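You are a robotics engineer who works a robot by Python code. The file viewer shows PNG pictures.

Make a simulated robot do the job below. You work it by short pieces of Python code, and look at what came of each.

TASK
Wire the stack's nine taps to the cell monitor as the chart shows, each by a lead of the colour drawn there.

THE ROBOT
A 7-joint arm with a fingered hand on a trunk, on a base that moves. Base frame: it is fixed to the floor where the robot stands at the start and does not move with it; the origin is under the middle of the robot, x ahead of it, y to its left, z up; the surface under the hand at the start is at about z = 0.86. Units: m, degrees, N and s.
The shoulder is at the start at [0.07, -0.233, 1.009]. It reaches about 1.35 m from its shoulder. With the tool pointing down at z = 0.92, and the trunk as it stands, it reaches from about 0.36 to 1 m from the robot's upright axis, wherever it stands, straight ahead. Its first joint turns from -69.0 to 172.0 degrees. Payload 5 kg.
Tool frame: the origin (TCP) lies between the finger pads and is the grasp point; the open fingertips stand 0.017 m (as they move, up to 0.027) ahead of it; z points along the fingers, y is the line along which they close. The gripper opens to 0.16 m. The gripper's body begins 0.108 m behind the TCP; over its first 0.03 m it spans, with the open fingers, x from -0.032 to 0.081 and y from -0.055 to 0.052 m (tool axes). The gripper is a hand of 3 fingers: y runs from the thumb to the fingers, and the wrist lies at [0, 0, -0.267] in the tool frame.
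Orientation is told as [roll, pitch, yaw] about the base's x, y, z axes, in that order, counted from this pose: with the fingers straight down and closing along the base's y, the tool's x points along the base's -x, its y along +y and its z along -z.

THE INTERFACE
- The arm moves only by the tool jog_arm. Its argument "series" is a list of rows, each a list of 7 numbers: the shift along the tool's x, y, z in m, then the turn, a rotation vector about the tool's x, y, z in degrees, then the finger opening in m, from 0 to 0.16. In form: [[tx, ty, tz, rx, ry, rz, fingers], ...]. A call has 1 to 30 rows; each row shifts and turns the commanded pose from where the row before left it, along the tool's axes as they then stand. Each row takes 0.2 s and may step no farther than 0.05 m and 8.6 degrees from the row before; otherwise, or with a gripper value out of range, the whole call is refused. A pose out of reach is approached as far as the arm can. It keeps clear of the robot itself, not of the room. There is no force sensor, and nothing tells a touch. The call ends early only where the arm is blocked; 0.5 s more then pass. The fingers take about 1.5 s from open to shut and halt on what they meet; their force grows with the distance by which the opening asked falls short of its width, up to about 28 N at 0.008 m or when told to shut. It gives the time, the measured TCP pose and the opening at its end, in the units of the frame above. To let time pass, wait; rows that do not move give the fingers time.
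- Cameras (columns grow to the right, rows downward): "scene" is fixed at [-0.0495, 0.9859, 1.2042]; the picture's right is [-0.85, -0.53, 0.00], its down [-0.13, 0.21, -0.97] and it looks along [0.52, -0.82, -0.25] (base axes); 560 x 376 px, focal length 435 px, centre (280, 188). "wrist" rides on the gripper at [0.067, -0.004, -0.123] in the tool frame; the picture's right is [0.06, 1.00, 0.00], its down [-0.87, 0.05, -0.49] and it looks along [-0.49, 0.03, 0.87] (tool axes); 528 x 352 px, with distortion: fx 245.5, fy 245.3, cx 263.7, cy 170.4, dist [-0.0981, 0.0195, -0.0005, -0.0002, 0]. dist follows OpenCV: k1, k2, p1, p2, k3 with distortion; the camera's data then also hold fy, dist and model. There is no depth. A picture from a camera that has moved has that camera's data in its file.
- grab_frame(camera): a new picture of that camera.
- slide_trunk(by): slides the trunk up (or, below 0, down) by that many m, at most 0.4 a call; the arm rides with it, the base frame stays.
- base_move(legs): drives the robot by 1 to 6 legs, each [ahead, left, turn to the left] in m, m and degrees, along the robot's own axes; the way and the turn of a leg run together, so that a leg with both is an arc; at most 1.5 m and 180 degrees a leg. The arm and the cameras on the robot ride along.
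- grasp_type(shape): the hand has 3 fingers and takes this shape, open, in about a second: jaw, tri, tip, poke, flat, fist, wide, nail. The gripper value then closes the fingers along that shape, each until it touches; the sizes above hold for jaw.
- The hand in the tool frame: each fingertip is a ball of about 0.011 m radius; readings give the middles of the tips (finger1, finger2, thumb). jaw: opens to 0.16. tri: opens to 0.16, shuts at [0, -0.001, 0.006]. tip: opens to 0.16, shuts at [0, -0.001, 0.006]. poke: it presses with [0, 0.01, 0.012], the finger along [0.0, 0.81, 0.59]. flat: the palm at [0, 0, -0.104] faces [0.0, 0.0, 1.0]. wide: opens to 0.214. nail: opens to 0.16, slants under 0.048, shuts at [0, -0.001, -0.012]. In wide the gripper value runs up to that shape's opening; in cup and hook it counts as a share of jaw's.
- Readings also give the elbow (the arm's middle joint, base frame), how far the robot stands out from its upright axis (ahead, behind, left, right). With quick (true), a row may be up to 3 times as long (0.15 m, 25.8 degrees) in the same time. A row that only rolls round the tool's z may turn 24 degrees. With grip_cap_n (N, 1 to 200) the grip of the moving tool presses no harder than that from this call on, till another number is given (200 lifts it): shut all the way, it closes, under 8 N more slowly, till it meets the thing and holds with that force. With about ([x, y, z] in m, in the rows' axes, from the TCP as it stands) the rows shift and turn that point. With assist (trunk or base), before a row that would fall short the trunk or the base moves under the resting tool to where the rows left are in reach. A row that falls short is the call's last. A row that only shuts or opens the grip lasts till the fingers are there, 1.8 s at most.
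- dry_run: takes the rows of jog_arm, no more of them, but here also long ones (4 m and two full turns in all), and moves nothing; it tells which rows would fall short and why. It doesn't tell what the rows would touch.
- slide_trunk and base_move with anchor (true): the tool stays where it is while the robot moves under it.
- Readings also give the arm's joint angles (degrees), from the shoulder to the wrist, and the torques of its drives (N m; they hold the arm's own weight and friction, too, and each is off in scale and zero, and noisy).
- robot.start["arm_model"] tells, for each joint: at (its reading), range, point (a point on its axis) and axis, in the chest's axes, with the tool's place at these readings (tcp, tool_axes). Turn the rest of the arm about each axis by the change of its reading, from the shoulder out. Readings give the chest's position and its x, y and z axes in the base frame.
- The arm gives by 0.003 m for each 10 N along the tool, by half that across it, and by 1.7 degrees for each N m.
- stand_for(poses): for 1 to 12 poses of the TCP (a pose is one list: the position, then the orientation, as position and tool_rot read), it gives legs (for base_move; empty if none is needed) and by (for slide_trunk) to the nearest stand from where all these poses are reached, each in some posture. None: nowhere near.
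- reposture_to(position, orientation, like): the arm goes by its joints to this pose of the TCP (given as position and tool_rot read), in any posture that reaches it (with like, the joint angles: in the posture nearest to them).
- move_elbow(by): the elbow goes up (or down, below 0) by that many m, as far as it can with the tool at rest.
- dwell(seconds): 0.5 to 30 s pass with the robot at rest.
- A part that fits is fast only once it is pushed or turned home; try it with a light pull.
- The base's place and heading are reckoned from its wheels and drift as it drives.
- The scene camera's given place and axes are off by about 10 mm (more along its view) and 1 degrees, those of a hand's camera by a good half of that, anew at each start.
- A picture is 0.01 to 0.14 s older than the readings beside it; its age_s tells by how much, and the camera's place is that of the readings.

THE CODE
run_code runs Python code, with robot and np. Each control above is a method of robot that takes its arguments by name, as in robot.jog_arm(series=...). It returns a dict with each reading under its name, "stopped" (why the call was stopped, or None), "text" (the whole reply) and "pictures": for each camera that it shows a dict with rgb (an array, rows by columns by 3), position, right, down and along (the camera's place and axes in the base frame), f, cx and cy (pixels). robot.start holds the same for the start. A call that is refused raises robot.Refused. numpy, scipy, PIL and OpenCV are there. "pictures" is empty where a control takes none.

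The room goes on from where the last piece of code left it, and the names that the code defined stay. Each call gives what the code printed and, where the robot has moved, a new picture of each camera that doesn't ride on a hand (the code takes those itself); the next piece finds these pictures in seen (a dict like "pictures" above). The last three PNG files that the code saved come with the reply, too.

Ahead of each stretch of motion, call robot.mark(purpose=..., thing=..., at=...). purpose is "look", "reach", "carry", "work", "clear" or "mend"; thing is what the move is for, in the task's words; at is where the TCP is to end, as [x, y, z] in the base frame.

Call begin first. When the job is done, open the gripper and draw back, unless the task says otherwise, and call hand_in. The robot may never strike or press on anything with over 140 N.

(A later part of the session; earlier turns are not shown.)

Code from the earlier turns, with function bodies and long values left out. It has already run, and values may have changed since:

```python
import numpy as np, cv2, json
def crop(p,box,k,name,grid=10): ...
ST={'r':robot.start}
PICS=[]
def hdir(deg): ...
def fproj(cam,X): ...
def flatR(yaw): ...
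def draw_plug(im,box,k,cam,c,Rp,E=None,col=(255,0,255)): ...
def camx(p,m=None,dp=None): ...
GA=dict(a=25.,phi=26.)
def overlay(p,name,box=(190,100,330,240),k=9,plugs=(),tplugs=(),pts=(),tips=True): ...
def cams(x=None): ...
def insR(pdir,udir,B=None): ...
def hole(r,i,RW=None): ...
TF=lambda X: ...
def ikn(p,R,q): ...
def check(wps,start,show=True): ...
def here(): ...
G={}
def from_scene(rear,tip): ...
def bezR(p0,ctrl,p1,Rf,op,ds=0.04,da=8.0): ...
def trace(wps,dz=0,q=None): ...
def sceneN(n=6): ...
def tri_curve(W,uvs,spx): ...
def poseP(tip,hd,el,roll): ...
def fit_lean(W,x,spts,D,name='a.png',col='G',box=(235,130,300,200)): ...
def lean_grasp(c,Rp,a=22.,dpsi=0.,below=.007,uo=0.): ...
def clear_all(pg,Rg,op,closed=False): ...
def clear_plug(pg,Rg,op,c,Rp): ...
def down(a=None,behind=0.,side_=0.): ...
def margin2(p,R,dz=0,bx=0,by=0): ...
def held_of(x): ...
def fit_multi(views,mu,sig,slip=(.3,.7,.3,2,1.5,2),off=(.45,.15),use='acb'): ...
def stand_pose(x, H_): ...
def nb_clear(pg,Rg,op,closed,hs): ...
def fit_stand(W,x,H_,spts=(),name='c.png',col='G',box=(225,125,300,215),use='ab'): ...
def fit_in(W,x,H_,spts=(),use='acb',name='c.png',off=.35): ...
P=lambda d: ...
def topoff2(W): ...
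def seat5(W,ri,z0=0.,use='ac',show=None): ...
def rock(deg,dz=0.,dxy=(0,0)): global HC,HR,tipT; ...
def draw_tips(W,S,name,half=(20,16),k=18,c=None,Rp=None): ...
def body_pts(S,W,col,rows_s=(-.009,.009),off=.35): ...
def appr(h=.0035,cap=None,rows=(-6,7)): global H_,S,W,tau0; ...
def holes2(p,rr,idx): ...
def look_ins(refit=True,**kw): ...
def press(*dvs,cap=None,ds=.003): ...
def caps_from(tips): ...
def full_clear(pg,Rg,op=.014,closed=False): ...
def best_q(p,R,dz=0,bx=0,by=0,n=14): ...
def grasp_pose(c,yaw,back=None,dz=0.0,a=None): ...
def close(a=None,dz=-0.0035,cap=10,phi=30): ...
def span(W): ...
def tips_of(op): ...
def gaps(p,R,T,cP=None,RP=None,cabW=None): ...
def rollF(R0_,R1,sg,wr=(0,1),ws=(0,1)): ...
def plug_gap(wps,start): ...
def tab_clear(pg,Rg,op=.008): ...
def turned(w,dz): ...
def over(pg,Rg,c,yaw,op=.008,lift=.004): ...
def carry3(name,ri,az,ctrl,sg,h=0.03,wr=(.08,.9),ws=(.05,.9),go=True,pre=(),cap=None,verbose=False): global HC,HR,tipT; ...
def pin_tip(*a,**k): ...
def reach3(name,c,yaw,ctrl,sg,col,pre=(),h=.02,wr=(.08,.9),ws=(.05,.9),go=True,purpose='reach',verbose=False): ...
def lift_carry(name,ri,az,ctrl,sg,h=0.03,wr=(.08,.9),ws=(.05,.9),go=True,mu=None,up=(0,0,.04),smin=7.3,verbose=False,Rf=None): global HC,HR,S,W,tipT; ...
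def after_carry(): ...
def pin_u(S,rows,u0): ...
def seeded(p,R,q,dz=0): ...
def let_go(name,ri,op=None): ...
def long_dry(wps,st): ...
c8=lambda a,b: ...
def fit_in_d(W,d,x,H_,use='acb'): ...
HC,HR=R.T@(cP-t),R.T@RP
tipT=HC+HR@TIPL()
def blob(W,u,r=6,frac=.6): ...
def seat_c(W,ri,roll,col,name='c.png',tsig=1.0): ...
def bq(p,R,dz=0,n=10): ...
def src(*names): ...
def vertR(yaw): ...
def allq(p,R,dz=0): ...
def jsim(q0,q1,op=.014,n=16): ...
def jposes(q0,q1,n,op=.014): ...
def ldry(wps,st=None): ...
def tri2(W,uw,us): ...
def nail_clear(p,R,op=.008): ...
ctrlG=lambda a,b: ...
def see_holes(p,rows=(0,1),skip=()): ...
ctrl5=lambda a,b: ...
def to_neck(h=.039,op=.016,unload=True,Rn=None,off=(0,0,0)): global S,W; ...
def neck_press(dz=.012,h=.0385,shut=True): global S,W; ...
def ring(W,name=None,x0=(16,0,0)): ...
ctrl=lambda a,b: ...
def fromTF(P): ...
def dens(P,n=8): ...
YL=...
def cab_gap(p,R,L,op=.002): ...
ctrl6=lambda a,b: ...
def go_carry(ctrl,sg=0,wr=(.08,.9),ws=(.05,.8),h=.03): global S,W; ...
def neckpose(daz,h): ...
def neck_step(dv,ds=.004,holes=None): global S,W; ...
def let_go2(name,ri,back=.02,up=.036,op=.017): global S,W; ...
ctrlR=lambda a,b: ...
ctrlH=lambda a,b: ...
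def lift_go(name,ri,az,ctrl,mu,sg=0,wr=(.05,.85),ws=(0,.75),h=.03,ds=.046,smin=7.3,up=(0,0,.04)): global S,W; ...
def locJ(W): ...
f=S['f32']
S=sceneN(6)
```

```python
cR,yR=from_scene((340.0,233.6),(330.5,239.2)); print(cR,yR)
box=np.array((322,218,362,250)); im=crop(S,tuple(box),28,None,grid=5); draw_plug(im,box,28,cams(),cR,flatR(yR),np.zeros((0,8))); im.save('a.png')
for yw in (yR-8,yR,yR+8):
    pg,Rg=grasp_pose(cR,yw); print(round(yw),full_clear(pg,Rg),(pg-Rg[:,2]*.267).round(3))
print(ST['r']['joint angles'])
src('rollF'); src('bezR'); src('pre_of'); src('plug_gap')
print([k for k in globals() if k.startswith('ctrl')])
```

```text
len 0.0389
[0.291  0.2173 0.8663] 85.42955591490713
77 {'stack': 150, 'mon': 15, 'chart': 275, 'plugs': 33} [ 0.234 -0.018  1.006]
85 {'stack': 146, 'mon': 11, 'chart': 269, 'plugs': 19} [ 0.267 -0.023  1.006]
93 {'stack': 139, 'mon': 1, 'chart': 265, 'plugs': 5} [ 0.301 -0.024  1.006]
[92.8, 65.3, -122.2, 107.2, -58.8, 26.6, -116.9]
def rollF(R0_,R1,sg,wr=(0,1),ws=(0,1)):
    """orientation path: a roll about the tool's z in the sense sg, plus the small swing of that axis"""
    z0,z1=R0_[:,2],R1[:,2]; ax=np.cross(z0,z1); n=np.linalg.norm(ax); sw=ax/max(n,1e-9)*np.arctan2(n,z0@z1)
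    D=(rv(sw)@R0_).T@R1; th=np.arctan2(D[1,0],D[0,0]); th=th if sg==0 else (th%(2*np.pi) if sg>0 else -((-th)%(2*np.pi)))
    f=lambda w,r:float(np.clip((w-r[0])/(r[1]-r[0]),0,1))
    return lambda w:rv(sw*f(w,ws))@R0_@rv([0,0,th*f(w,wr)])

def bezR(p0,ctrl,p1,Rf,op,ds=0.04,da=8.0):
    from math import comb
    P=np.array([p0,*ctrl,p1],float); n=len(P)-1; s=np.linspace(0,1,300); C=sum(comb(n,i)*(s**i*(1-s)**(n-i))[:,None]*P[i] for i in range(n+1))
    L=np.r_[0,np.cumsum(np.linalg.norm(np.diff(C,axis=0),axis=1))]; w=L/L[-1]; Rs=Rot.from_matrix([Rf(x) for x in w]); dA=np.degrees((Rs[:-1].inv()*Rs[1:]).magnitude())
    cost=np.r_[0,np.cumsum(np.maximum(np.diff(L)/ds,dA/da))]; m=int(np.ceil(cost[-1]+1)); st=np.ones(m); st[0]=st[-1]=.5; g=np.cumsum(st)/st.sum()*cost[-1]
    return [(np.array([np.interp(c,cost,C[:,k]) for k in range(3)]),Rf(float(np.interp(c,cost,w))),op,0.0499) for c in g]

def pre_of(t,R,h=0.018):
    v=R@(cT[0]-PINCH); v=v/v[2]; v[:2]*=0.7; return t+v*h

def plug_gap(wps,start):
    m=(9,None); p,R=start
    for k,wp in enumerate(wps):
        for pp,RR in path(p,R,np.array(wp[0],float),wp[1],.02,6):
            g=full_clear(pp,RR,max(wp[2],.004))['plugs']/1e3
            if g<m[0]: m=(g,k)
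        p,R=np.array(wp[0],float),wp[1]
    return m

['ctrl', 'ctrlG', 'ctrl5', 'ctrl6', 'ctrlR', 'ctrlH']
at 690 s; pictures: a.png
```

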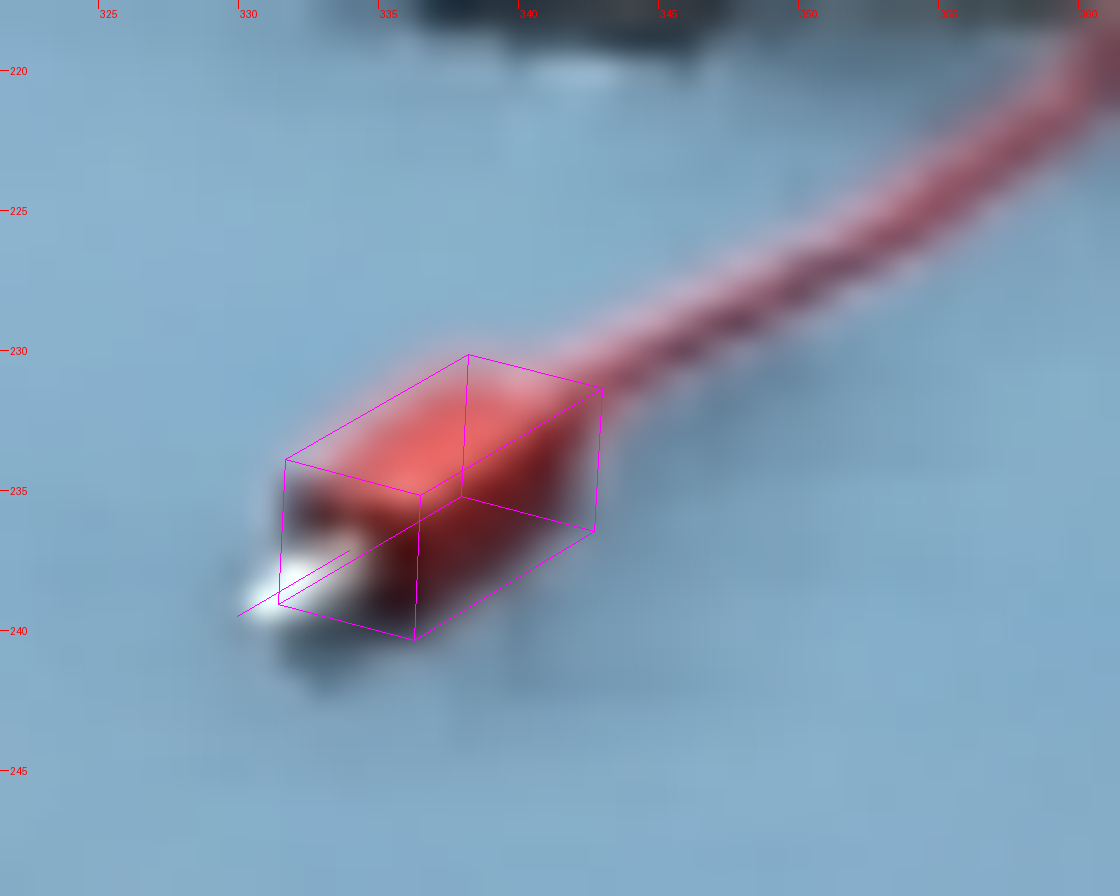

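```python
ctrlN=lambda a,b:[a+[0,0,.14],np.array([.42,.12,1.18]),b+[0,0.03,.17]]
for sg in (1,-1):
    print('sg',sg); reach3('red lead free plug',cR,yR-2,ctrlN,sg,'R',wr=(.1,.85),ws=(.1,.85),go=False,verbose=True)
```

```text
sg 1
{'stack': (0.108, 'cam'), 'mon': (0.032, 'palm'), 'chart': (0.238, 'cam'), 'table': (0.02, 'thP')} ik 0.0 [ 26.  52. -77. 122. -20.  -7.  92.]
plug gap (0.027, 30) at grasp {'stack': 147, 'mon': 14, 'chart': 271, 'plugs': 22}
31 every row is in reach
[ 0.39 -0.21  1.  ] [  92.   66. -119.  108.  -61.   27. -116.] el [ 0.18 -0.58  1.5 ] 0.0
[ 0.39 -0.2   1.04] [  93.   66. -116.  111.  -64.   27. -113.] el [ 0.18 -0.58  1.51] 0.0
[ 0.39 -0.18  1.05] [  92.   67. -113.  112.  -64.   27. -104.] el [ 0.17 -0.59  1.51] 0.0
[ 0.39 -0.17  1.06] [  91.   68. -110.  114.  -64.   27.  -94.] el [ 0.17 -0.59  1.5 ] 0.0
[ 0.39 -0.15  1.07] [  89.   68. -107.  115.  -63.   27.  -84.] el [ 0.16 -0.59  1.5 ] 0.0
[ 0.39 -0.13  1.08] [  88.   68. -105.  117.  -62.   26.  -74.] el [ 0.16 -0.59  1.49] 0.0
[ 0.39 -0.12  1.09] [  87.   68. -103.  118.  -61.   26.  -64.] el [ 0.16 -0.59  1.49] 0.0
[ 0.39 -0.1   1.09] [  85.   68. -101.  119.  -59.   25.  -54.] el [ 0.16 -0.59  1.49] 0.0
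[ 0.39 -0.08  1.1 ] [ 84.  68. -99. 121. -57.  24. -44.] el [ 0.16 -0.59  1.48] 0.0
[ 0.38 -0.07  1.1 ] [ 82.  68. -97. 122. -56.  23. -34.] el [ 0.16 -0.59  1.47] 0.0
[ 0.38 -0.05  1.11] [ 81.  68. -96. 123. -54.  22. -24.] el [ 0.16 -0.59  1.47] 0.0
[ 0.38 -0.03  1.11] [ 79.  67. -94. 125. -52.  20. -14.] el [ 0.16 -0.59  1.46] 0.0
[ 0.38 -0.01  1.11] [ 77.  67. -93. 126. -50.  19.  -5.] el [ 0.17 -0.58  1.45] 0.0
[0.37 0.01 1.11] [ 75.  66. -92. 127. -49.  17.   5.] el [ 0.17 -0.58  1.45] 0.0
[0.37 0.02 1.11] [ 74.  66. -90. 128. -47.  15.  14.] el [ 0.17 -0.58  1.44] 0.0
[0.37 0.04 1.11] [ 72.  65. -89. 129. -45.  13.  23.] el [ 0.18 -0.57  1.43] 0.0
[0.36 0.06 1.1 ] [ 70.  64. -89. 130. -43.  10.  31.] el [ 0.18 -0.57  1.42] 0.0
[0.36 0.08 1.1 ] [ 67.  63. -88. 131. -42.   8.  40.] el [ 0.18 -0.57  1.4 ] 0.0
[0.35 0.09 1.1 ] [ 65.  62. -87. 131. -40.   5.  48.] el [ 0.19 -0.56  1.39] 0.0
[0.35 0.11 1.09] [ 63.  62. -86. 132. -38.   3.  55.] el [ 0.19 -0.56  1.38] 0.0
[0.34 0.12 1.08] [ 60.  61. -86. 132. -36.   0.  62.] el [ 0.19 -0.55  1.36] 0.0
[0.33 0.14 1.07] [ 58.  60. -86. 133. -34.  -2.  69.] el [ 0.19 -0.55  1.35] 0.0
[0.33 0.15 1.06] [ 55.  59. -85. 133. -32.  -4.  76.] el [ 0.19 -0.54  1.33] 0.0
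[0.32 0.17 1.05] [ 52.  58. -85. 133. -30.  -6.  81.] el [ 0.18 -0.54  1.31] 0.0
[0.31 0.18 1.04] [ 49.  57. -84. 132. -27.  -8.  87.] el [ 0.18 -0.53  1.29] 0.0
[0.31 0.18 1.02] [ 46.  56. -84. 132. -25.  -9.  92.] el [ 0.17 -0.53  1.28] 0.0
[0.3  0.19 1.01] [ 42.  56. -84. 131. -22. -10.  97.] el [ 0.16 -0.52  1.26] 0.0
[0.29 0.2  0.99] [ 39.  55. -83. 130. -20. -10. 102.] el [ 0.14 -0.52  1.24] 0.0
[0.29 0.2  0.96] [ 36.  54. -84. 127. -18. -10.  98.] el [ 0.13 -0.51  1.22] 0.0
[0.28 0.2  0.92] [ 33.  53. -84. 124. -16.  -8.  95.] el [ 0.12 -0.5   1.2 ] 0.0
[0.28 0.2  0.9 ] [ 31.  52. -84. 122. -16.  -7.  93.] el [ 0.12 -0.5   1.2 ] 0.0
sg -1
{'stack': (0.108, 'cam'), 'mon': (0.032, 'palm'), 'chart': (0.238, 'cam'), 'table': (0.02, 'thP')} ik 0.4182 [  90.   23. -147.  122.   37.   -1. -172.]
plug gap (0.027, 23) at grasp {'stack': 147, 'mon': 14, 'chart': 271, 'plugs': 22}
24 would fall short: row 14, 15, 16, 17, 18, 19, 20, 21, 22, 23, 24 (row 14: joint 3, 7 at its end (1 is at the shoulder); short by 0.014 m and 6.0 degrees; another posture of the arm reaches the last pose; with assist the robot looks for a place from which the rows are in reach)
[ 0.39 -0.21  1.  ] [  92.   66. -119.  108.  -61.   27. -116.] el [ 0.18 -0.58  1.5 ] 0.0
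[ 0.39 -0.19  1.04] [  93.   66. -116.  111.  -64.   27. -113.] el [ 0.18 -0.58  1.51] 0.0
[ 0.39 -0.18  1.05] [  93.   67. -113.  113.  -63.   27. -118.] el [ 0.17 -0.59  1.51] 0.0
[ 0.39 -0.16  1.07] [  92.   68. -111.  115.  -62.   27. -123.] el [ 0.16 -0.59  1.51] 0.0
[ 0.39 -0.13  1.08] [  91.   68. -109.  117.  -60.   27. -128.] el [ 0.16 -0.59  1.5 ] 0.0
[ 0.39 -0.11  1.09] [  90.   68. -107.  119.  -58.   26. -133.] el [ 0.16 -0.59  1.5 ] 0.0
[ 0.39 -0.09  1.1 ] [  89.   68. -105.  121.  -55.   25. -138.] el [ 0.16 -0.59  1.5 ] 0.0
[ 0.38 -0.06  1.1 ] [  87.   68. -104.  122.  -53.   23. -144.] el [ 0.16 -0.59  1.49] 0.0
[ 0.38 -0.04  1.11] [  86.   67. -102.  124.  -50.   22. -149.] el [ 0.17 -0.59  1.49] 0.0
[ 0.38 -0.01  1.11] [  84.   67. -101.  126.  -47.   19. -155.] el [ 0.17 -0.58  1.48] 0.0
[0.37 0.01 1.11] [  82.   66. -101.  127.  -44.   17. -161.] el [ 0.18 -0.58  1.47] 0.0
[0.37 0.04 1.11] [  80.   65. -100.  129.  -41.   14. -167.] el [ 0.18 -0.57  1.46] 0.0
[0.36 0.06 1.1 ] [  79.   64. -101.  130.  -38.   11. -172.] el [ 0.19 -0.57  1.45] 0.0127
[0.36 0.08 1.1 ] [  80.   62. -104.  131.  -33.    8. -172.] el [ 0.21 -0.56  1.45] 0.0511
[0.35 0.11 1.09] [  83.   60. -112.  132.  -26.    4. -172.] el [ 0.22 -0.55  1.46] 0.0916
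[0.34 0.13 1.08] [  86.   58. -119.  133.  -19.    1. -172.] el [ 0.25 -0.54  1.47] 0.1353
[0.33 0.15 1.07] [  88.   54. -127.  133.  -10.   -2. -172.] el [ 0.27 -0.52  1.48] 0.1823
[0.32 0.16 1.05] [  91.   49. -136.  133.   -0.   -5. -172.] el [ 0.31 -0.49  1.49] 0.2318
[0.31 0.18 1.03] [  93.   43. -145.  132.   12.   -8. -172.] el [ 0.35 -0.45  1.5 ] 0.2826
[0.3  0.19 1.01] [  94.   36. -147.  131.   23.   -7. -172.] el [ 0.39 -0.4   1.51] 0.3237
[0.29 0.2  0.99] [  93.   32. -147.  129.   29.   -5. -172.] el [ 0.41 -0.36  1.51] 0.3719
[0.29 0.2  0.96] [  92.   28. -147.  127.   33.   -4. -172.] el [ 0.43 -0.33  1.5 ] 0.3891
[0.28 0.2  0.92] [  90.   25. -147.  124.   36.   -3. -172.] el [ 0.44 -0.3   1.48] 0.4066
[0.28 0.2  0.9 ] [  90.   23. -147.  122.   37.   -1. -172.] el [ 0.44 -0.28  1.48] 0.4179
at 690 s; pictures: scene
```

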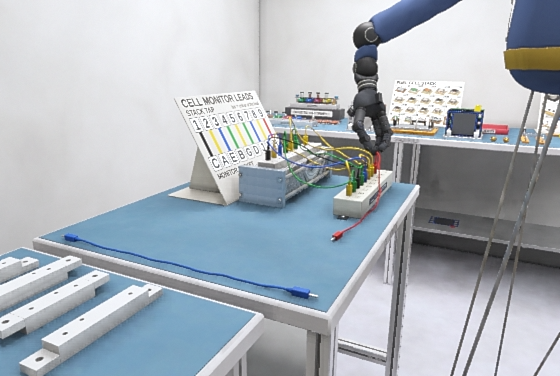

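```python
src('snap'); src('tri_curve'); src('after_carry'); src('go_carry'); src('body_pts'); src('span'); print(np.array(YL).round(3), TF(np.array(YL)).round(3))
```

```text
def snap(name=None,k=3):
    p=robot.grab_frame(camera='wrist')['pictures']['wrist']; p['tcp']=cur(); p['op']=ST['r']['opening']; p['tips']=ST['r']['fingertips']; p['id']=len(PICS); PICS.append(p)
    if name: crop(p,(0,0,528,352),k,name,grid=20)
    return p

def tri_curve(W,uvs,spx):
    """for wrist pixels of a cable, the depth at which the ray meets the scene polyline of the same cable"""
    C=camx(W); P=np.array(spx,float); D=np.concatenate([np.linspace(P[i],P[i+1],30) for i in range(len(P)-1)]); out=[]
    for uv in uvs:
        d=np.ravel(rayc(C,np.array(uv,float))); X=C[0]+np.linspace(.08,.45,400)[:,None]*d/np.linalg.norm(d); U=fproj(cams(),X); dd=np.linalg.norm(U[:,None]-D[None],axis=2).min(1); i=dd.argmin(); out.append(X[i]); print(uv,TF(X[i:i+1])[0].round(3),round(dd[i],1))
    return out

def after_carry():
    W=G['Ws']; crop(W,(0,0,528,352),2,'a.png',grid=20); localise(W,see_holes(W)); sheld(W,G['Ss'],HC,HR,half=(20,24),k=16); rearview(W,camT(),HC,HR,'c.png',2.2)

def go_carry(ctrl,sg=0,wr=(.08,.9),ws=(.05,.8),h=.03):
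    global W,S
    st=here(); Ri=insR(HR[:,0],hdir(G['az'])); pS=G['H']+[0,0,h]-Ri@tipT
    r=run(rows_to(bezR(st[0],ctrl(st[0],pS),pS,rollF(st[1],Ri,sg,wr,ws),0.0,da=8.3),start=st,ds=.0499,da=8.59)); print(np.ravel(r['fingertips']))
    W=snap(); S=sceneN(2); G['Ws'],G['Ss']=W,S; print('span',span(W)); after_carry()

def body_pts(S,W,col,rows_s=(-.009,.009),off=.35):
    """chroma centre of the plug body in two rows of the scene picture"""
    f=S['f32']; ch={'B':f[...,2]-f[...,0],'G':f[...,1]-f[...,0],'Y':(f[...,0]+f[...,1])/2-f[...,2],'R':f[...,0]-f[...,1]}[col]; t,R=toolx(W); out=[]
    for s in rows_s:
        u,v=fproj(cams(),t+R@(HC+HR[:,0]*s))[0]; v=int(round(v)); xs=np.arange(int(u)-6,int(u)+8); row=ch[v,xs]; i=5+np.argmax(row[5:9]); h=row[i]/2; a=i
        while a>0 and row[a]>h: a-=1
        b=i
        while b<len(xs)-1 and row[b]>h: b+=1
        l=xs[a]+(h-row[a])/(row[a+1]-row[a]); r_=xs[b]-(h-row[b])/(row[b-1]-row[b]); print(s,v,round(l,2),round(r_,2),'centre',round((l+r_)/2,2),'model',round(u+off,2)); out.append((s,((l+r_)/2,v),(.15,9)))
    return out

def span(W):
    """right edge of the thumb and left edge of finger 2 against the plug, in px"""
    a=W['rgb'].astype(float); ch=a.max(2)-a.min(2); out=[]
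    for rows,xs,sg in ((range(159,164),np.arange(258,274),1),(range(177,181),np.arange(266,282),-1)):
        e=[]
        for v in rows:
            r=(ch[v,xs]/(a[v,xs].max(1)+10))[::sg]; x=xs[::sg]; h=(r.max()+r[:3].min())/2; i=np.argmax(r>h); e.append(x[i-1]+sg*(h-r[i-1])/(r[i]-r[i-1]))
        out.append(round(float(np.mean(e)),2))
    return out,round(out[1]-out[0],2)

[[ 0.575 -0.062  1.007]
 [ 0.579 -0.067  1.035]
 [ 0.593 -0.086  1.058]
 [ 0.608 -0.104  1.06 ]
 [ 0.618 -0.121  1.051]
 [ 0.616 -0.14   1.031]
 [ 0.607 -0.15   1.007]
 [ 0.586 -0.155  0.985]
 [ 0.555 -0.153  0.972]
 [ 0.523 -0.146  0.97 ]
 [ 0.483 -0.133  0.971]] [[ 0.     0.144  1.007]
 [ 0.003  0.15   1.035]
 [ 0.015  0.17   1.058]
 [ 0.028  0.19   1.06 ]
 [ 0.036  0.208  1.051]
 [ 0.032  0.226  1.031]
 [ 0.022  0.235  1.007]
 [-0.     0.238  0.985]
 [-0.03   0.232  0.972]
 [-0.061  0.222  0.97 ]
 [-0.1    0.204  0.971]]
at 690 s; pictures: none, as the robot has not moved
```

```python
H9=hole(0,8); c=[]
for p in PICS[-140:]:
    C=camx(p); d=(H9-C[0])@C[1][:,2]
    if d>0.05:
        u=fproj(C,H9)[0]
        if 10<u[0]<518 and 10<u[1]<342: c.append((p['id'],round(float(d),2),u.round().astype(int).tolist()))
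print(len(PICS),c)
```

```text
344 [(250, 0.29, [419, 25]), (251, 0.17, [248, 76]), (252, 0.16, [236, 95]), (253, 0.16, [235, 106]), (254, 0.15, [229, 115]), (255, 0.15, [225, 121]), (256, 0.15, [230, 119]), (257, 0.17, [219, 137]), (258, 0.17, [226, 117]), (259, 0.16, [225, 120]), (260, 0.16, [229, 120]), (261, 0.16, [229, 120]), (262, 0.16, [224, 120]), (263, 0.15, [223, 126]), (264, 0.15, [220, 130]), (265, 0.15, [222, 134]), (266, 0.16, [220, 133]), (267, 0.17, [224, 124]), (268, 0.17, [223, 120]), (269, 0.17, [224, 119]), (270, 0.17, [221, 119]), (271, 0.17, [225, 118]), (272, 0.23, [218, 119]), (273, 0.23, [218, 119])]
at 690 s; pictures: none, as the robot has not moved
```

```python
crop(PICS[273],(0,0,528,352),2,'a.png',grid=20)
S=sceneN(8); box=np.array((280,108,376,176)); im=crop(S,tuple(box),14,None,grid=5)
from PIL import ImageDraw
d=ImageDraw.Draw(im)
for i in (6,8):
    for h in (0,.03,.06):
        u=(fproj(cams(),hole(0,i)+[0,0,h])[0]-box[:2]+.5)*14; d.ellipse([u[0]-4,u[1]-4,u[0]+4,u[1]+4],outline='red')
im.save('b.png')
ids=[]
for p in PICS[274:]:
    C=camx(p); X=np.array([hole(0,7)+[0,0,.05]]); dd=(X[0]-C[0])@C[1][:,2]; u=fproj(C,X)[0]
    if dd>.05 and -40<u[0]<560 and -40<u[1]<380: ids.append((p['id'],round(float(dd),2),u.round().tolist()))
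print(ids)
```

```text
[(308, 0.06, [226.0, -9.0]), (309, 0.06, [209.0, 3.0]), (310, 0.06, [193.0, 22.0]), (311, 0.05, [180.0, 39.0]), (312, 0.06, [222.0, -35.0]), (313, 0.05, [209.0, -19.0]), (314, 0.05, [205.0, -20.0]), (315, 0.05, [210.0, -31.0]), (316, 0.09, [232.0, -14.0]), (321, 0.11, [212.0, 49.0]), (322, 0.11, [205.0, 86.0]), (323, 0.1, [197.0, 102.0]), (324, 0.09, [182.0, 112.0]), (325, 0.1, [198.0, 78.0]), (326, 0.12, [158.0, 95.0]), (327, 0.11, [150.0, 104.0]), (328, 0.09, [243.0, 85.0]), (329, 0.09, [242.0, 84.0]), (330, 0.12, [253.0, 67.0])]
at 690 s; pictures: a.png, b.png
```

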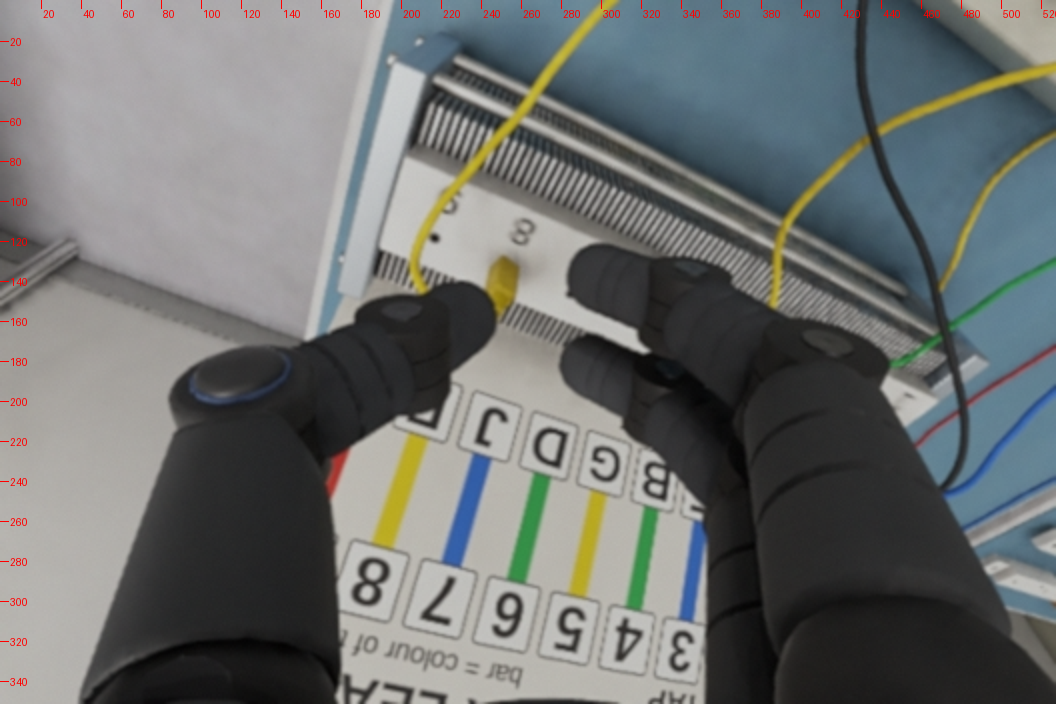

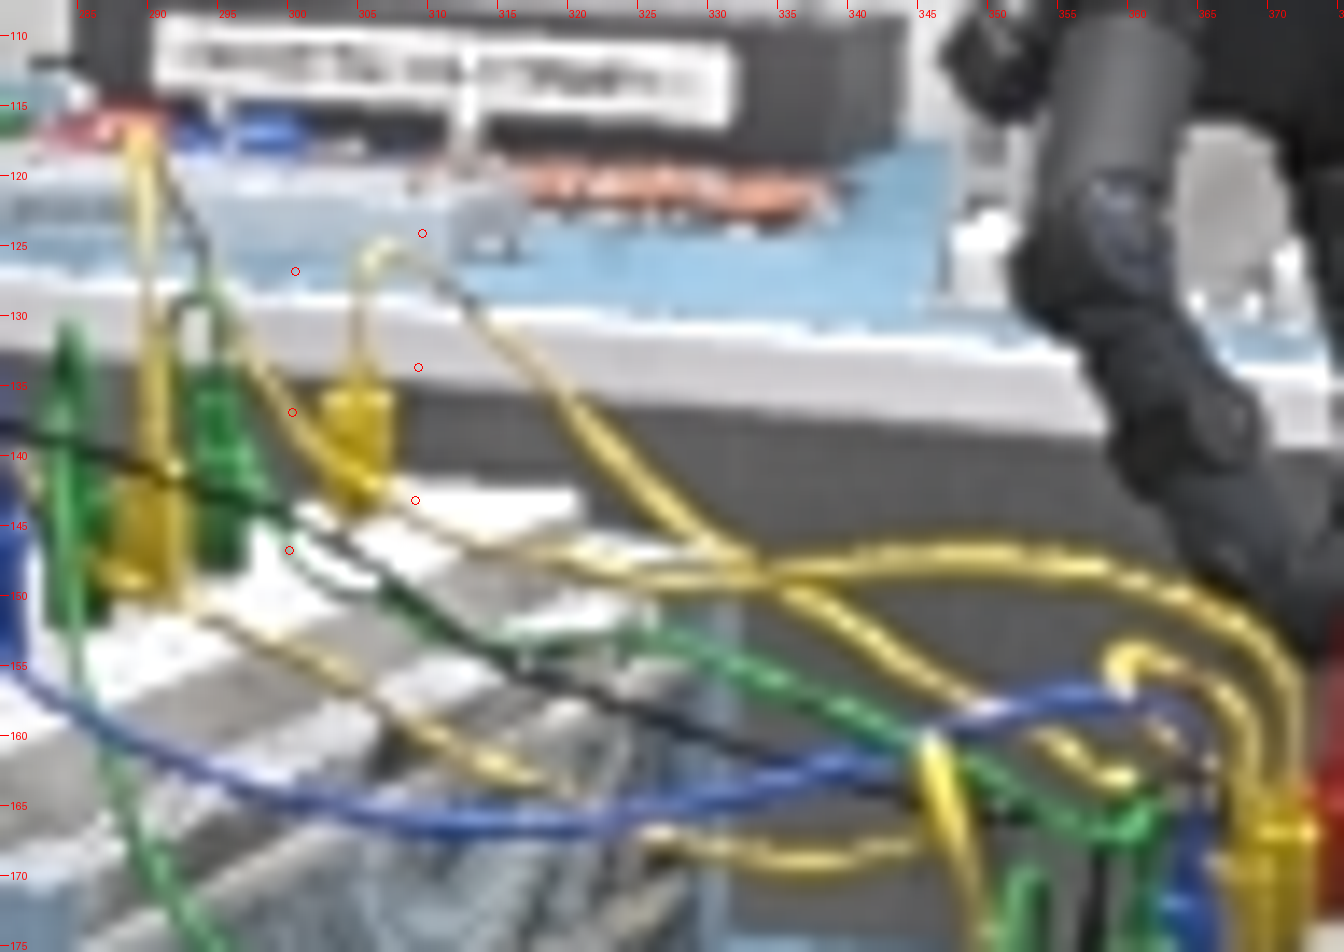

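```python
spx=[(305,134),(305.2,128),(306,125.5),(307.5,125),(310,126.5),(313,130),(317,134),(321,137.5),(326,143),(331,147),(337,151),(344,156),(350,159),(358,163)]
Y8=tri_curve(PICS[273],[(211,146),(208,136),(208,126),(213,112),(222,98),(240,78),(260,56),(280,26),(303,0)],spx)
Y8=[hole(0,7)+[0,0,.03],hole(0,7)+[0,0,.048]]+Y8
print(TF(hole(0,8)[None]),TF(hole(0,7)[None]))
crop(PICS[330],(0,0,528,352),2,'a.png',grid=20)
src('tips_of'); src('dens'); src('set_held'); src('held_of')
```

```text
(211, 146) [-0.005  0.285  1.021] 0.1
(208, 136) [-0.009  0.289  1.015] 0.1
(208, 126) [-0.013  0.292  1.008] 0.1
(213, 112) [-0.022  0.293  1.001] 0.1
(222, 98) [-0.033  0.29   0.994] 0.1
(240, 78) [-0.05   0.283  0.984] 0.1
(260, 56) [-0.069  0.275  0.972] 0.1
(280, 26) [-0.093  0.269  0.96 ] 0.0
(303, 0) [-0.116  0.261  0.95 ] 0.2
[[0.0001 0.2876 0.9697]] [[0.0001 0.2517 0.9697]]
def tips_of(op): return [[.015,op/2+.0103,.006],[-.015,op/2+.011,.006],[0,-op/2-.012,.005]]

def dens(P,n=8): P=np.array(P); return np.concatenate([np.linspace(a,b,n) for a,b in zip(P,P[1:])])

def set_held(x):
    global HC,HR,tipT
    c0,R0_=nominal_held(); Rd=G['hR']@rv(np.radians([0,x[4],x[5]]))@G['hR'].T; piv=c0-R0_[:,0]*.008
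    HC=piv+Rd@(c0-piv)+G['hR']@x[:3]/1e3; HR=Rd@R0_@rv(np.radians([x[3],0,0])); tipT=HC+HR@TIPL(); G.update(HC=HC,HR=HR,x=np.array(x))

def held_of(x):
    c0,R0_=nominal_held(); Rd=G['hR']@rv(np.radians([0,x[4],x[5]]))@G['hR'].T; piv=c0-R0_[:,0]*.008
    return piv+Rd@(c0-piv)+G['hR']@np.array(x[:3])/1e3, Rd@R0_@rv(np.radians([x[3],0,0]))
at 690 s; pictures: a.png
```

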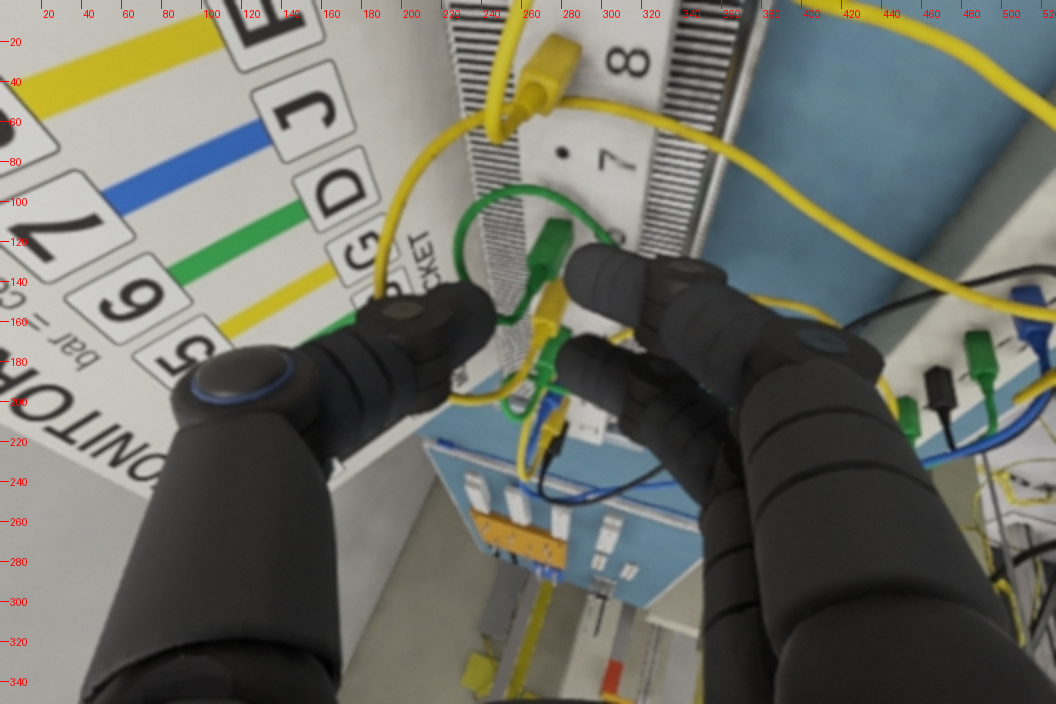

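```python
YT=hdir(-83.44); XT=hdir(6.56)
pg,Rg=grasp_pose(cR,yR); qg=np.radians([26,52,-77,122,-20,-7,92.]); qg,e,_=ikn(pg,Rg,qg)
ctrl9=lambda a,b:[a+[0,-.04,.22],np.array([.36,-.12,1.33]),b+[-.03,-.02,.24]]
for az in (-105,-118,-130):
    Ri=insR(HR[:,0],hdir(az)); p0=hole(0,8)-[0,0,.019]-Ri@tipT; print(az,full_clear(p0,Ri,.004),cab_gap(p0,Ri,Y8))
az=-118; Ri=insR(HR[:,0],hdir(az)); pS=hole(0,8)+YT*.028+[0,0,.014]-Ri@tipT; print(cab_gap(pS,Ri,Y8),full_clear(pS,Ri,.004))
st=(pg+[0,0,.04],Rg)
for sg in (1,-1):
    wps=bezR(st[0],ctrl9(st[0],pS),pS,rollF(st[1],Ri,sg,(.05,.85),(0,.75)),0.0,da=8.4,ds=.046); print('sg',sg,len(wps),'max dist to H',max(np.linalg.norm(w[0]-hole(1,7)-[0,0,.03]) for w in wps).round(3)); trace(wps[::2]+wps[-1:],q=qg)
```

```text
-105 {'stack': -7, 'mon': 152, 'chart': 96, 'plugs': 21} (-8, 1, [-0.03, 0.291, 0.996])
-118 {'stack': -8, 'mon': 142, 'chart': 98, 'plugs': 18} (-12, 1, [-0.033, 0.29, 0.994])
-130 {'stack': -8, 'mon': 137, 'chart': 101, 'plugs': 15} (-6, 1, [-0.038, 0.288, 0.991])
(11, 1, [-0.013, 0.292, 1.009]) {'stack': 35, 'mon': 166, 'chart': 112, 'plugs': 49}
sg 1 29 max dist to H 0.407
[0.29 0.2  0.94] [ 29.  52. -75. 125. -24.  -9.  96.] el [ 0.11 -0.5   1.19] 0.0
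[0.29 0.18 1.  ] [ 32.  55. -72. 132. -29. -14. 116.] el [ 0.11 -0.52  1.22] 0.0
[0.3  0.16 1.04] [ 35.  59. -69. 137. -34. -15. 139.] el [ 0.12 -0.54  1.26] 0.0
[0.31 0.12 1.09] [ 40.  62. -66. 140. -39. -14. 162.] el [ 0.12 -0.56  1.3 ] 0.0
[0.32 0.09 1.13] [ 44.  66. -63. 142. -43. -11. 172.] el [ 0.11 -0.58  1.34] 0.0602
[0.34 0.05 1.16] [ 49.  70. -61. 143. -47.  -6. 172.] el [ 0.1  -0.6   1.38] 0.1647
[0.36 0.   1.19] [ 52.  74. -59. 142. -50.  -1. 172.] el [ 0.08 -0.61  1.41] 0.2581
[ 0.38 -0.04  1.21] [ 55.  77. -56. 140. -54.   3. 172.] el [ 0.06 -0.62  1.44] 0.3408
[ 0.41 -0.09  1.22] [ 55.  78. -53. 136. -57.   7. 172.] el [ 0.05 -0.62  1.45] 0.4144
[ 0.44 -0.13  1.23] [ 55.  79. -50. 132. -61.   8. 172.] el [ 0.05 -0.63  1.45] 0.4806
[ 0.48 -0.17  1.22] [ 52.  78. -47. 127. -65.   8. 172.] el [ 0.05 -0.62  1.44] 0.5416
[ 0.51 -0.21  1.19] [ 47.  75. -42. 121. -69.   6. 172.] el [ 0.06 -0.62  1.42] 0.5988
[ 0.55 -0.23  1.16] [ 40.  70. -34. 114. -73.   5. 172.] el [ 0.08 -0.6   1.37] 0.6473
[ 0.58 -0.25  1.09] [ 30.  62. -22. 105. -79.  -1. 172.] el [ 0.09 -0.57  1.29] 0.628
[ 0.59 -0.25  1.02] [ 23.  50. -10.  99. -84. -11. 172.] el [ 0.1  -0.5   1.19] 0.5801
[ 0.59 -0.25  1.02] [ 24.  43.  -3. 100. -84. -25. 172.] el [ 0.12 -0.46  1.15] 0.5797
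sg -1 25 max dist to H 0.407
[0.29 0.2  0.94] [ 29.  52. -75. 125. -24.  -9.  96.] el [ 0.11 -0.5   1.19] 0.0
[0.29 0.18 1.  ] [ 34.  56. -73. 133. -29. -14.  92.] el [ 0.12 -0.53  1.23] 0.0
[0.3  0.14 1.06] [ 40.  60. -72. 138. -34. -15.  84.] el [ 0.13 -0.55  1.28] 0.0
[0.31 0.1  1.11] [ 46.  65. -69. 142. -40. -12.  75.] el [ 0.12 -0.57  1.33] 0.0
[0.33 0.06 1.15] [ 51.  70. -66. 143. -44.  -7.  65.] el [ 0.1  -0.6   1.38] 0.0
[0.36 0.01 1.19] [ 56.  74. -63. 142. -49.  -1.  51.] el [ 0.08 -0.61  1.42] 0.0
[ 0.39 -0.05  1.21] [ 60.  78. -61. 139. -53.   4.  34.] el [ 0.06 -0.62  1.45] 0.0
[ 0.42 -0.1   1.23] [ 62.  79. -60. 135. -57.   8.  15.] el [ 0.05 -0.63  1.47] 0.0
[ 0.46 -0.15  1.22] [ 64.  80. -61. 128. -60.  10.  -6.] el [ 0.05 -0.63  1.47] 0.0
[ 0.5 -0.2  1.2] [ 65.  78. -62. 122. -63.   9. -28.] el [ 0.06 -0.62  1.46] 0.0
[ 0.54 -0.23  1.16] [ 63.  76. -65. 114. -61.   9. -51.] el [ 0.07 -0.62  1.45] 0.0
[ 0.58 -0.25  1.09] [ 60.  73. -68. 106. -57.   8. -64.] el [ 0.1  -0.61  1.43] 0.0
[ 0.59 -0.25  1.02] [ 57.  70. -71. 102. -52.   7. -67.] el [ 0.11 -0.6   1.4 ] 0.0
[ 0.59 -0.25  1.02] [ 57.  70. -71. 102. -52.   7. -67.] el [ 0.11 -0.6   1.4 ] 0.0
at 690 s; pictures: none, as the robot has not moved
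```

```python
W=reach3('red lead (free plug)',cR,yR-1,ctrlN,1,'R',wr=(.1,.85),ws=(.1,.85)); print(ST['r']['joint angles'],G['dzo'])
```

```text
{'stack': (0.108, 'cam'), 'mon': (0.031, 'palm'), 'chart': (0.238, 'cam'), 'table': (0.02, 'thP')} ik 0.0 [ 27.  52. -77. 121. -21.  -6.  92.]
plug gap (0.025, 30) at grasp {'stack': 147, 'mon': 13, 'chart': 270, 'plugs': 21}
31 every row is in reach
t 696.6 stop None p [0.2789, 0.1987, 0.9157] rot [43.9, 47.8, -43.2] op 0.0136 q [50.8, 52.0, -107.2, 123.6, -3.9, -6.4, 98.1]
t 698.0 stop None p [0.2771, 0.1988, 0.8974] rot [43.8, 47.7, -43.3] op 0.0136 q [50.2, 51.4, -108.3, 121.9, -2.5, -5.6, 97.1]
plug [0.293  0.2162 0.8663] 89.0 58 rms 0.42 tip None
[50.2, 51.4, -108.3, 121.9, -2.5, -5.6, 97.1] 0.0025
at 698 s; pictures: scene, b.png, a.png
```

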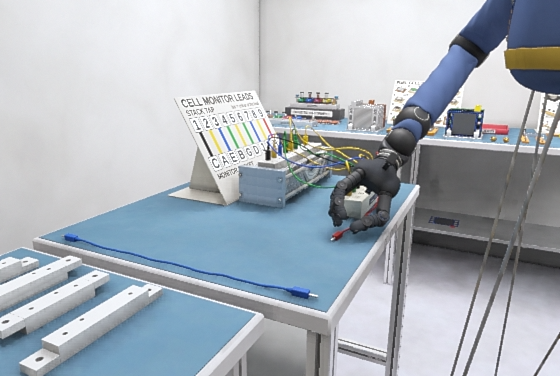

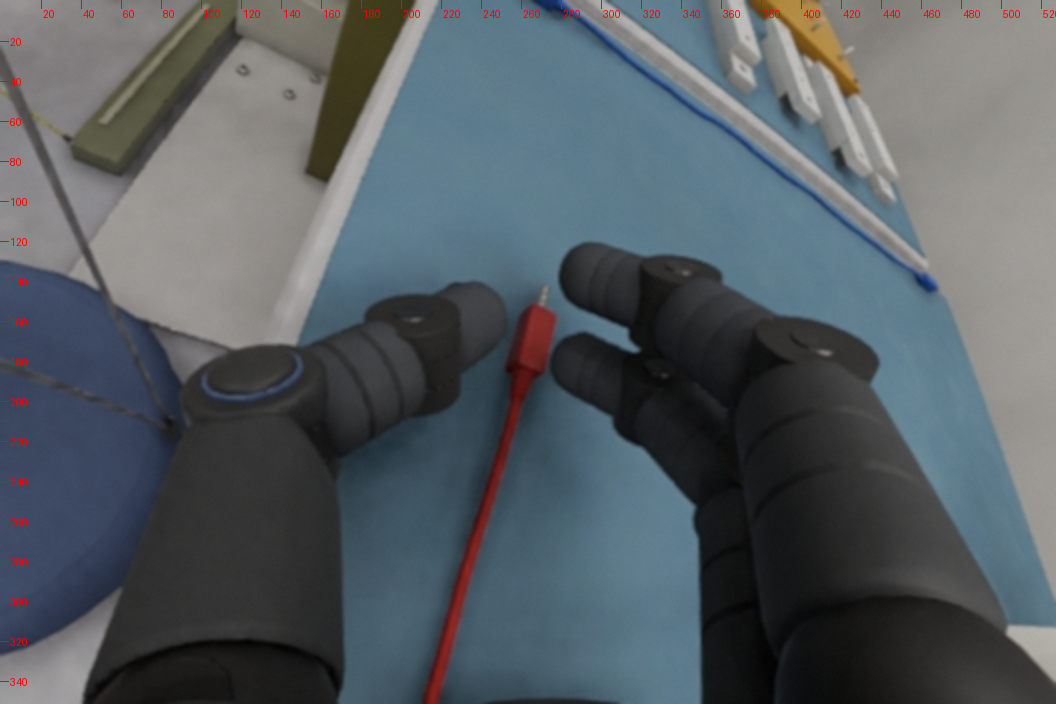

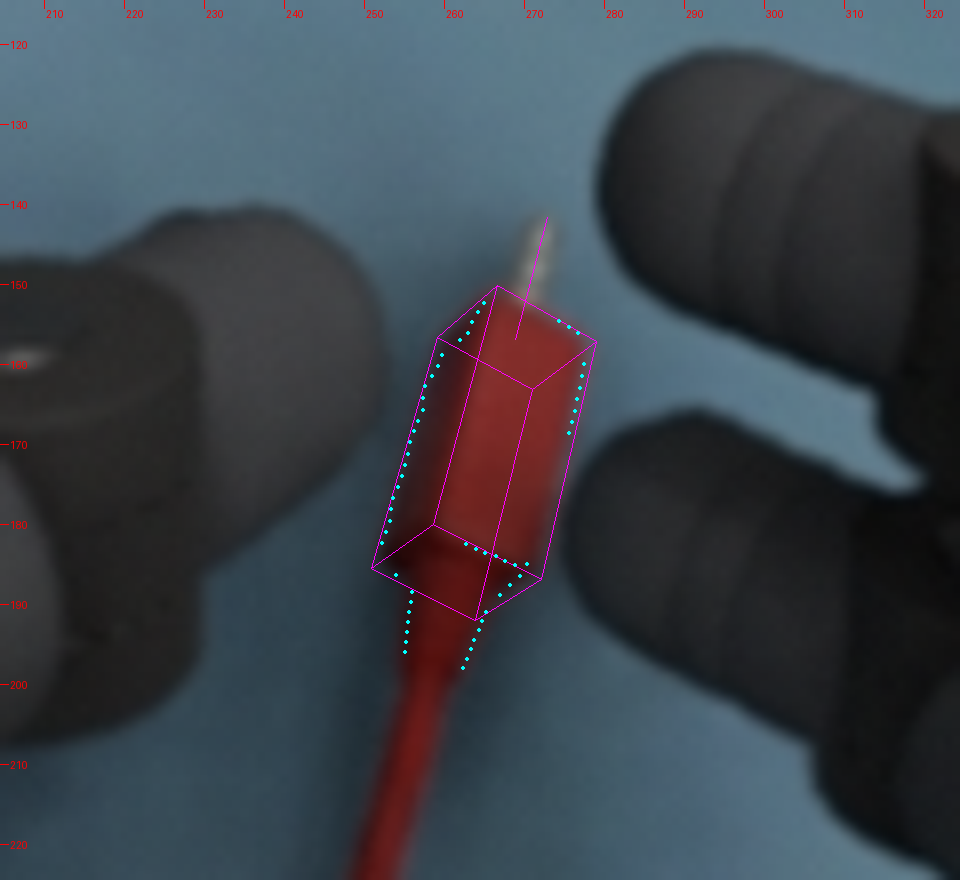

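```python
for dy in (0,-2,-4):
    G['dyaw']=dy; pg,Rg=grasp_pose(G['c'],G['yaw'],dz=-.002); print(dy,full_clear(pg,Rg)); check([(pg,Rg,.014)],here())
G['dyaw']=0; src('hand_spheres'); S=sceneN(2); crop(S,(320,130,420,250),9,'a.png',grid=10)
```

```text
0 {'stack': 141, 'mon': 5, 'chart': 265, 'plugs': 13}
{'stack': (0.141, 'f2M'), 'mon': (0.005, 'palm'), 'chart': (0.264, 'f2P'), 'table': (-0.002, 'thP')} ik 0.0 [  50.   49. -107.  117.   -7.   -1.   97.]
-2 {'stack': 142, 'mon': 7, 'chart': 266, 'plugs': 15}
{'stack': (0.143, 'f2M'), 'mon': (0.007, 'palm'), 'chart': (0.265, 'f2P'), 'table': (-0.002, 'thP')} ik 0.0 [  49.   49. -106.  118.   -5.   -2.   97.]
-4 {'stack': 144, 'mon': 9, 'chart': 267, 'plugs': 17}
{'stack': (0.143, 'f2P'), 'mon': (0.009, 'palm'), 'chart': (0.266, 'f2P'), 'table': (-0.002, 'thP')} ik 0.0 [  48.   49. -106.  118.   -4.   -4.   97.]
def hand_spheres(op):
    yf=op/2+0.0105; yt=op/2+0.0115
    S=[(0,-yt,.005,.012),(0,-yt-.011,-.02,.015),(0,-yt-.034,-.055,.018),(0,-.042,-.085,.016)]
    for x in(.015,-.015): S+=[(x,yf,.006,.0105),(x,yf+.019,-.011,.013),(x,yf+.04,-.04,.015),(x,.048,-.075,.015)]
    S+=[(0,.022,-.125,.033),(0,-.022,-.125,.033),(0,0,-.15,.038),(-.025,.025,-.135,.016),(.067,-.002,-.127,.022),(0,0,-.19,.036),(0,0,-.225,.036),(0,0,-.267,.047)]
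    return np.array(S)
at 698 s; pictures: a.png
```

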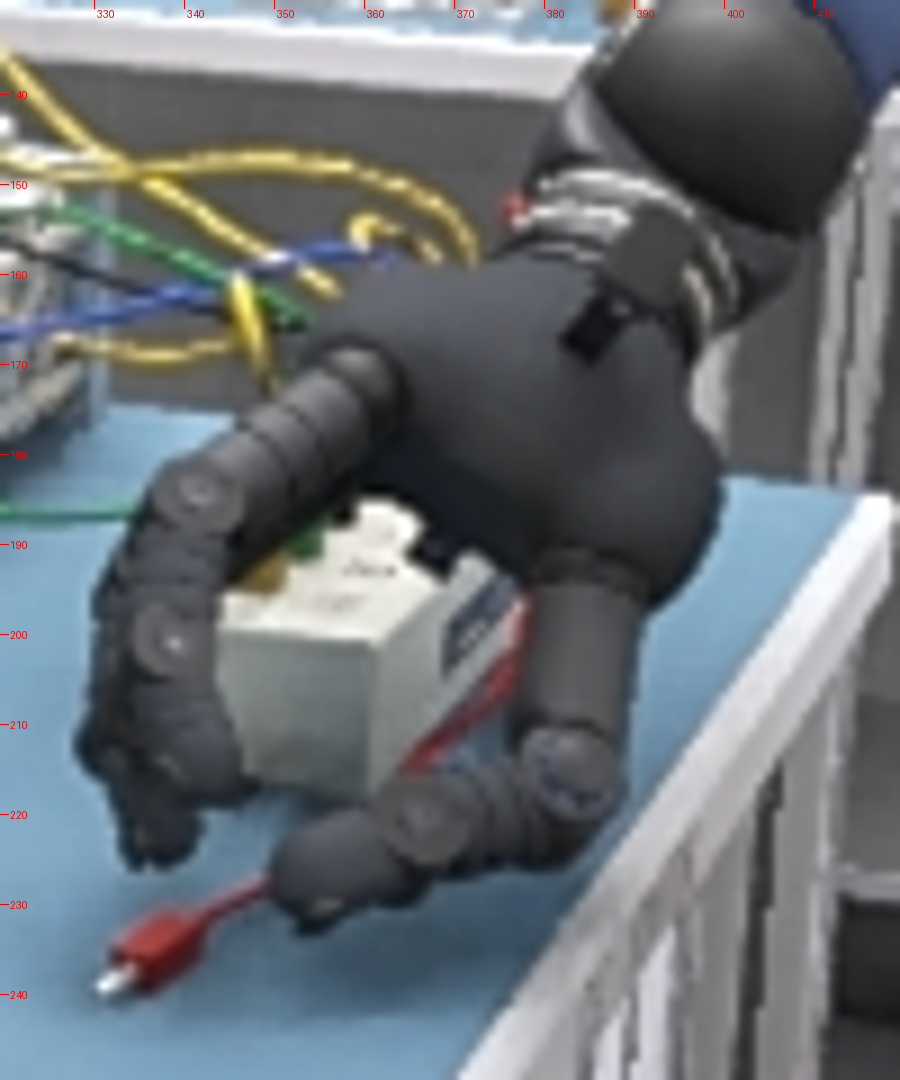

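```python
G['dyaw']=-2; down()
```

```text
plug [0.2922 0.2144 0.8663] 89.7 52 rms 0.42 tip None
err (p,s,u) [ 2.5 -2.2 -1.7] F 3.4
at 699 s; pictures: scene, a.png
```

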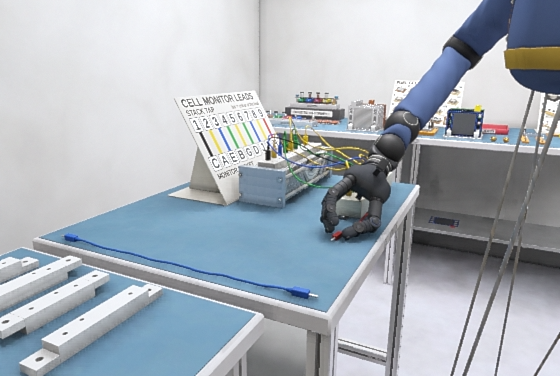

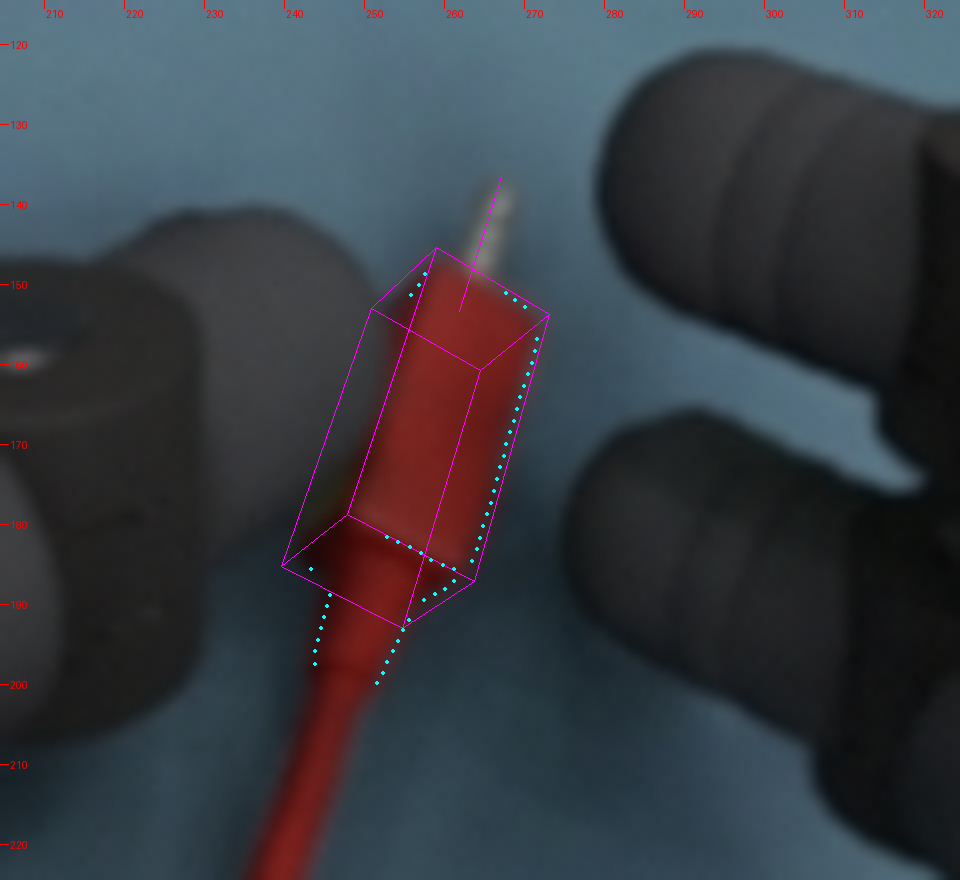

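```python
close(phi=32); print(span(G['Wc'])); overlay(G['Wc'],'a.png',box=(205,115,325,225),k=8,tips=False)
```

```text
closed 0.0086 [ 0.0154  0.0082  0.0038 -0.0149  0.0153  0.0063  0.0004 -0.0107  0.0014] gap 30.6 F 18.7 h f1 f2 th [29.9  9.4 11.2] unmoved plug (p,s,u) [  7.8  -6.7 -10.8]
tips from the plug [[4.1, 7.7, 24.2], [-5.0, -14.1, 3.7], [-8.7, 16.2, 5.5]]
([265.93, 274.17], 8.24)
at 700 s; pictures: scene, a.png
```

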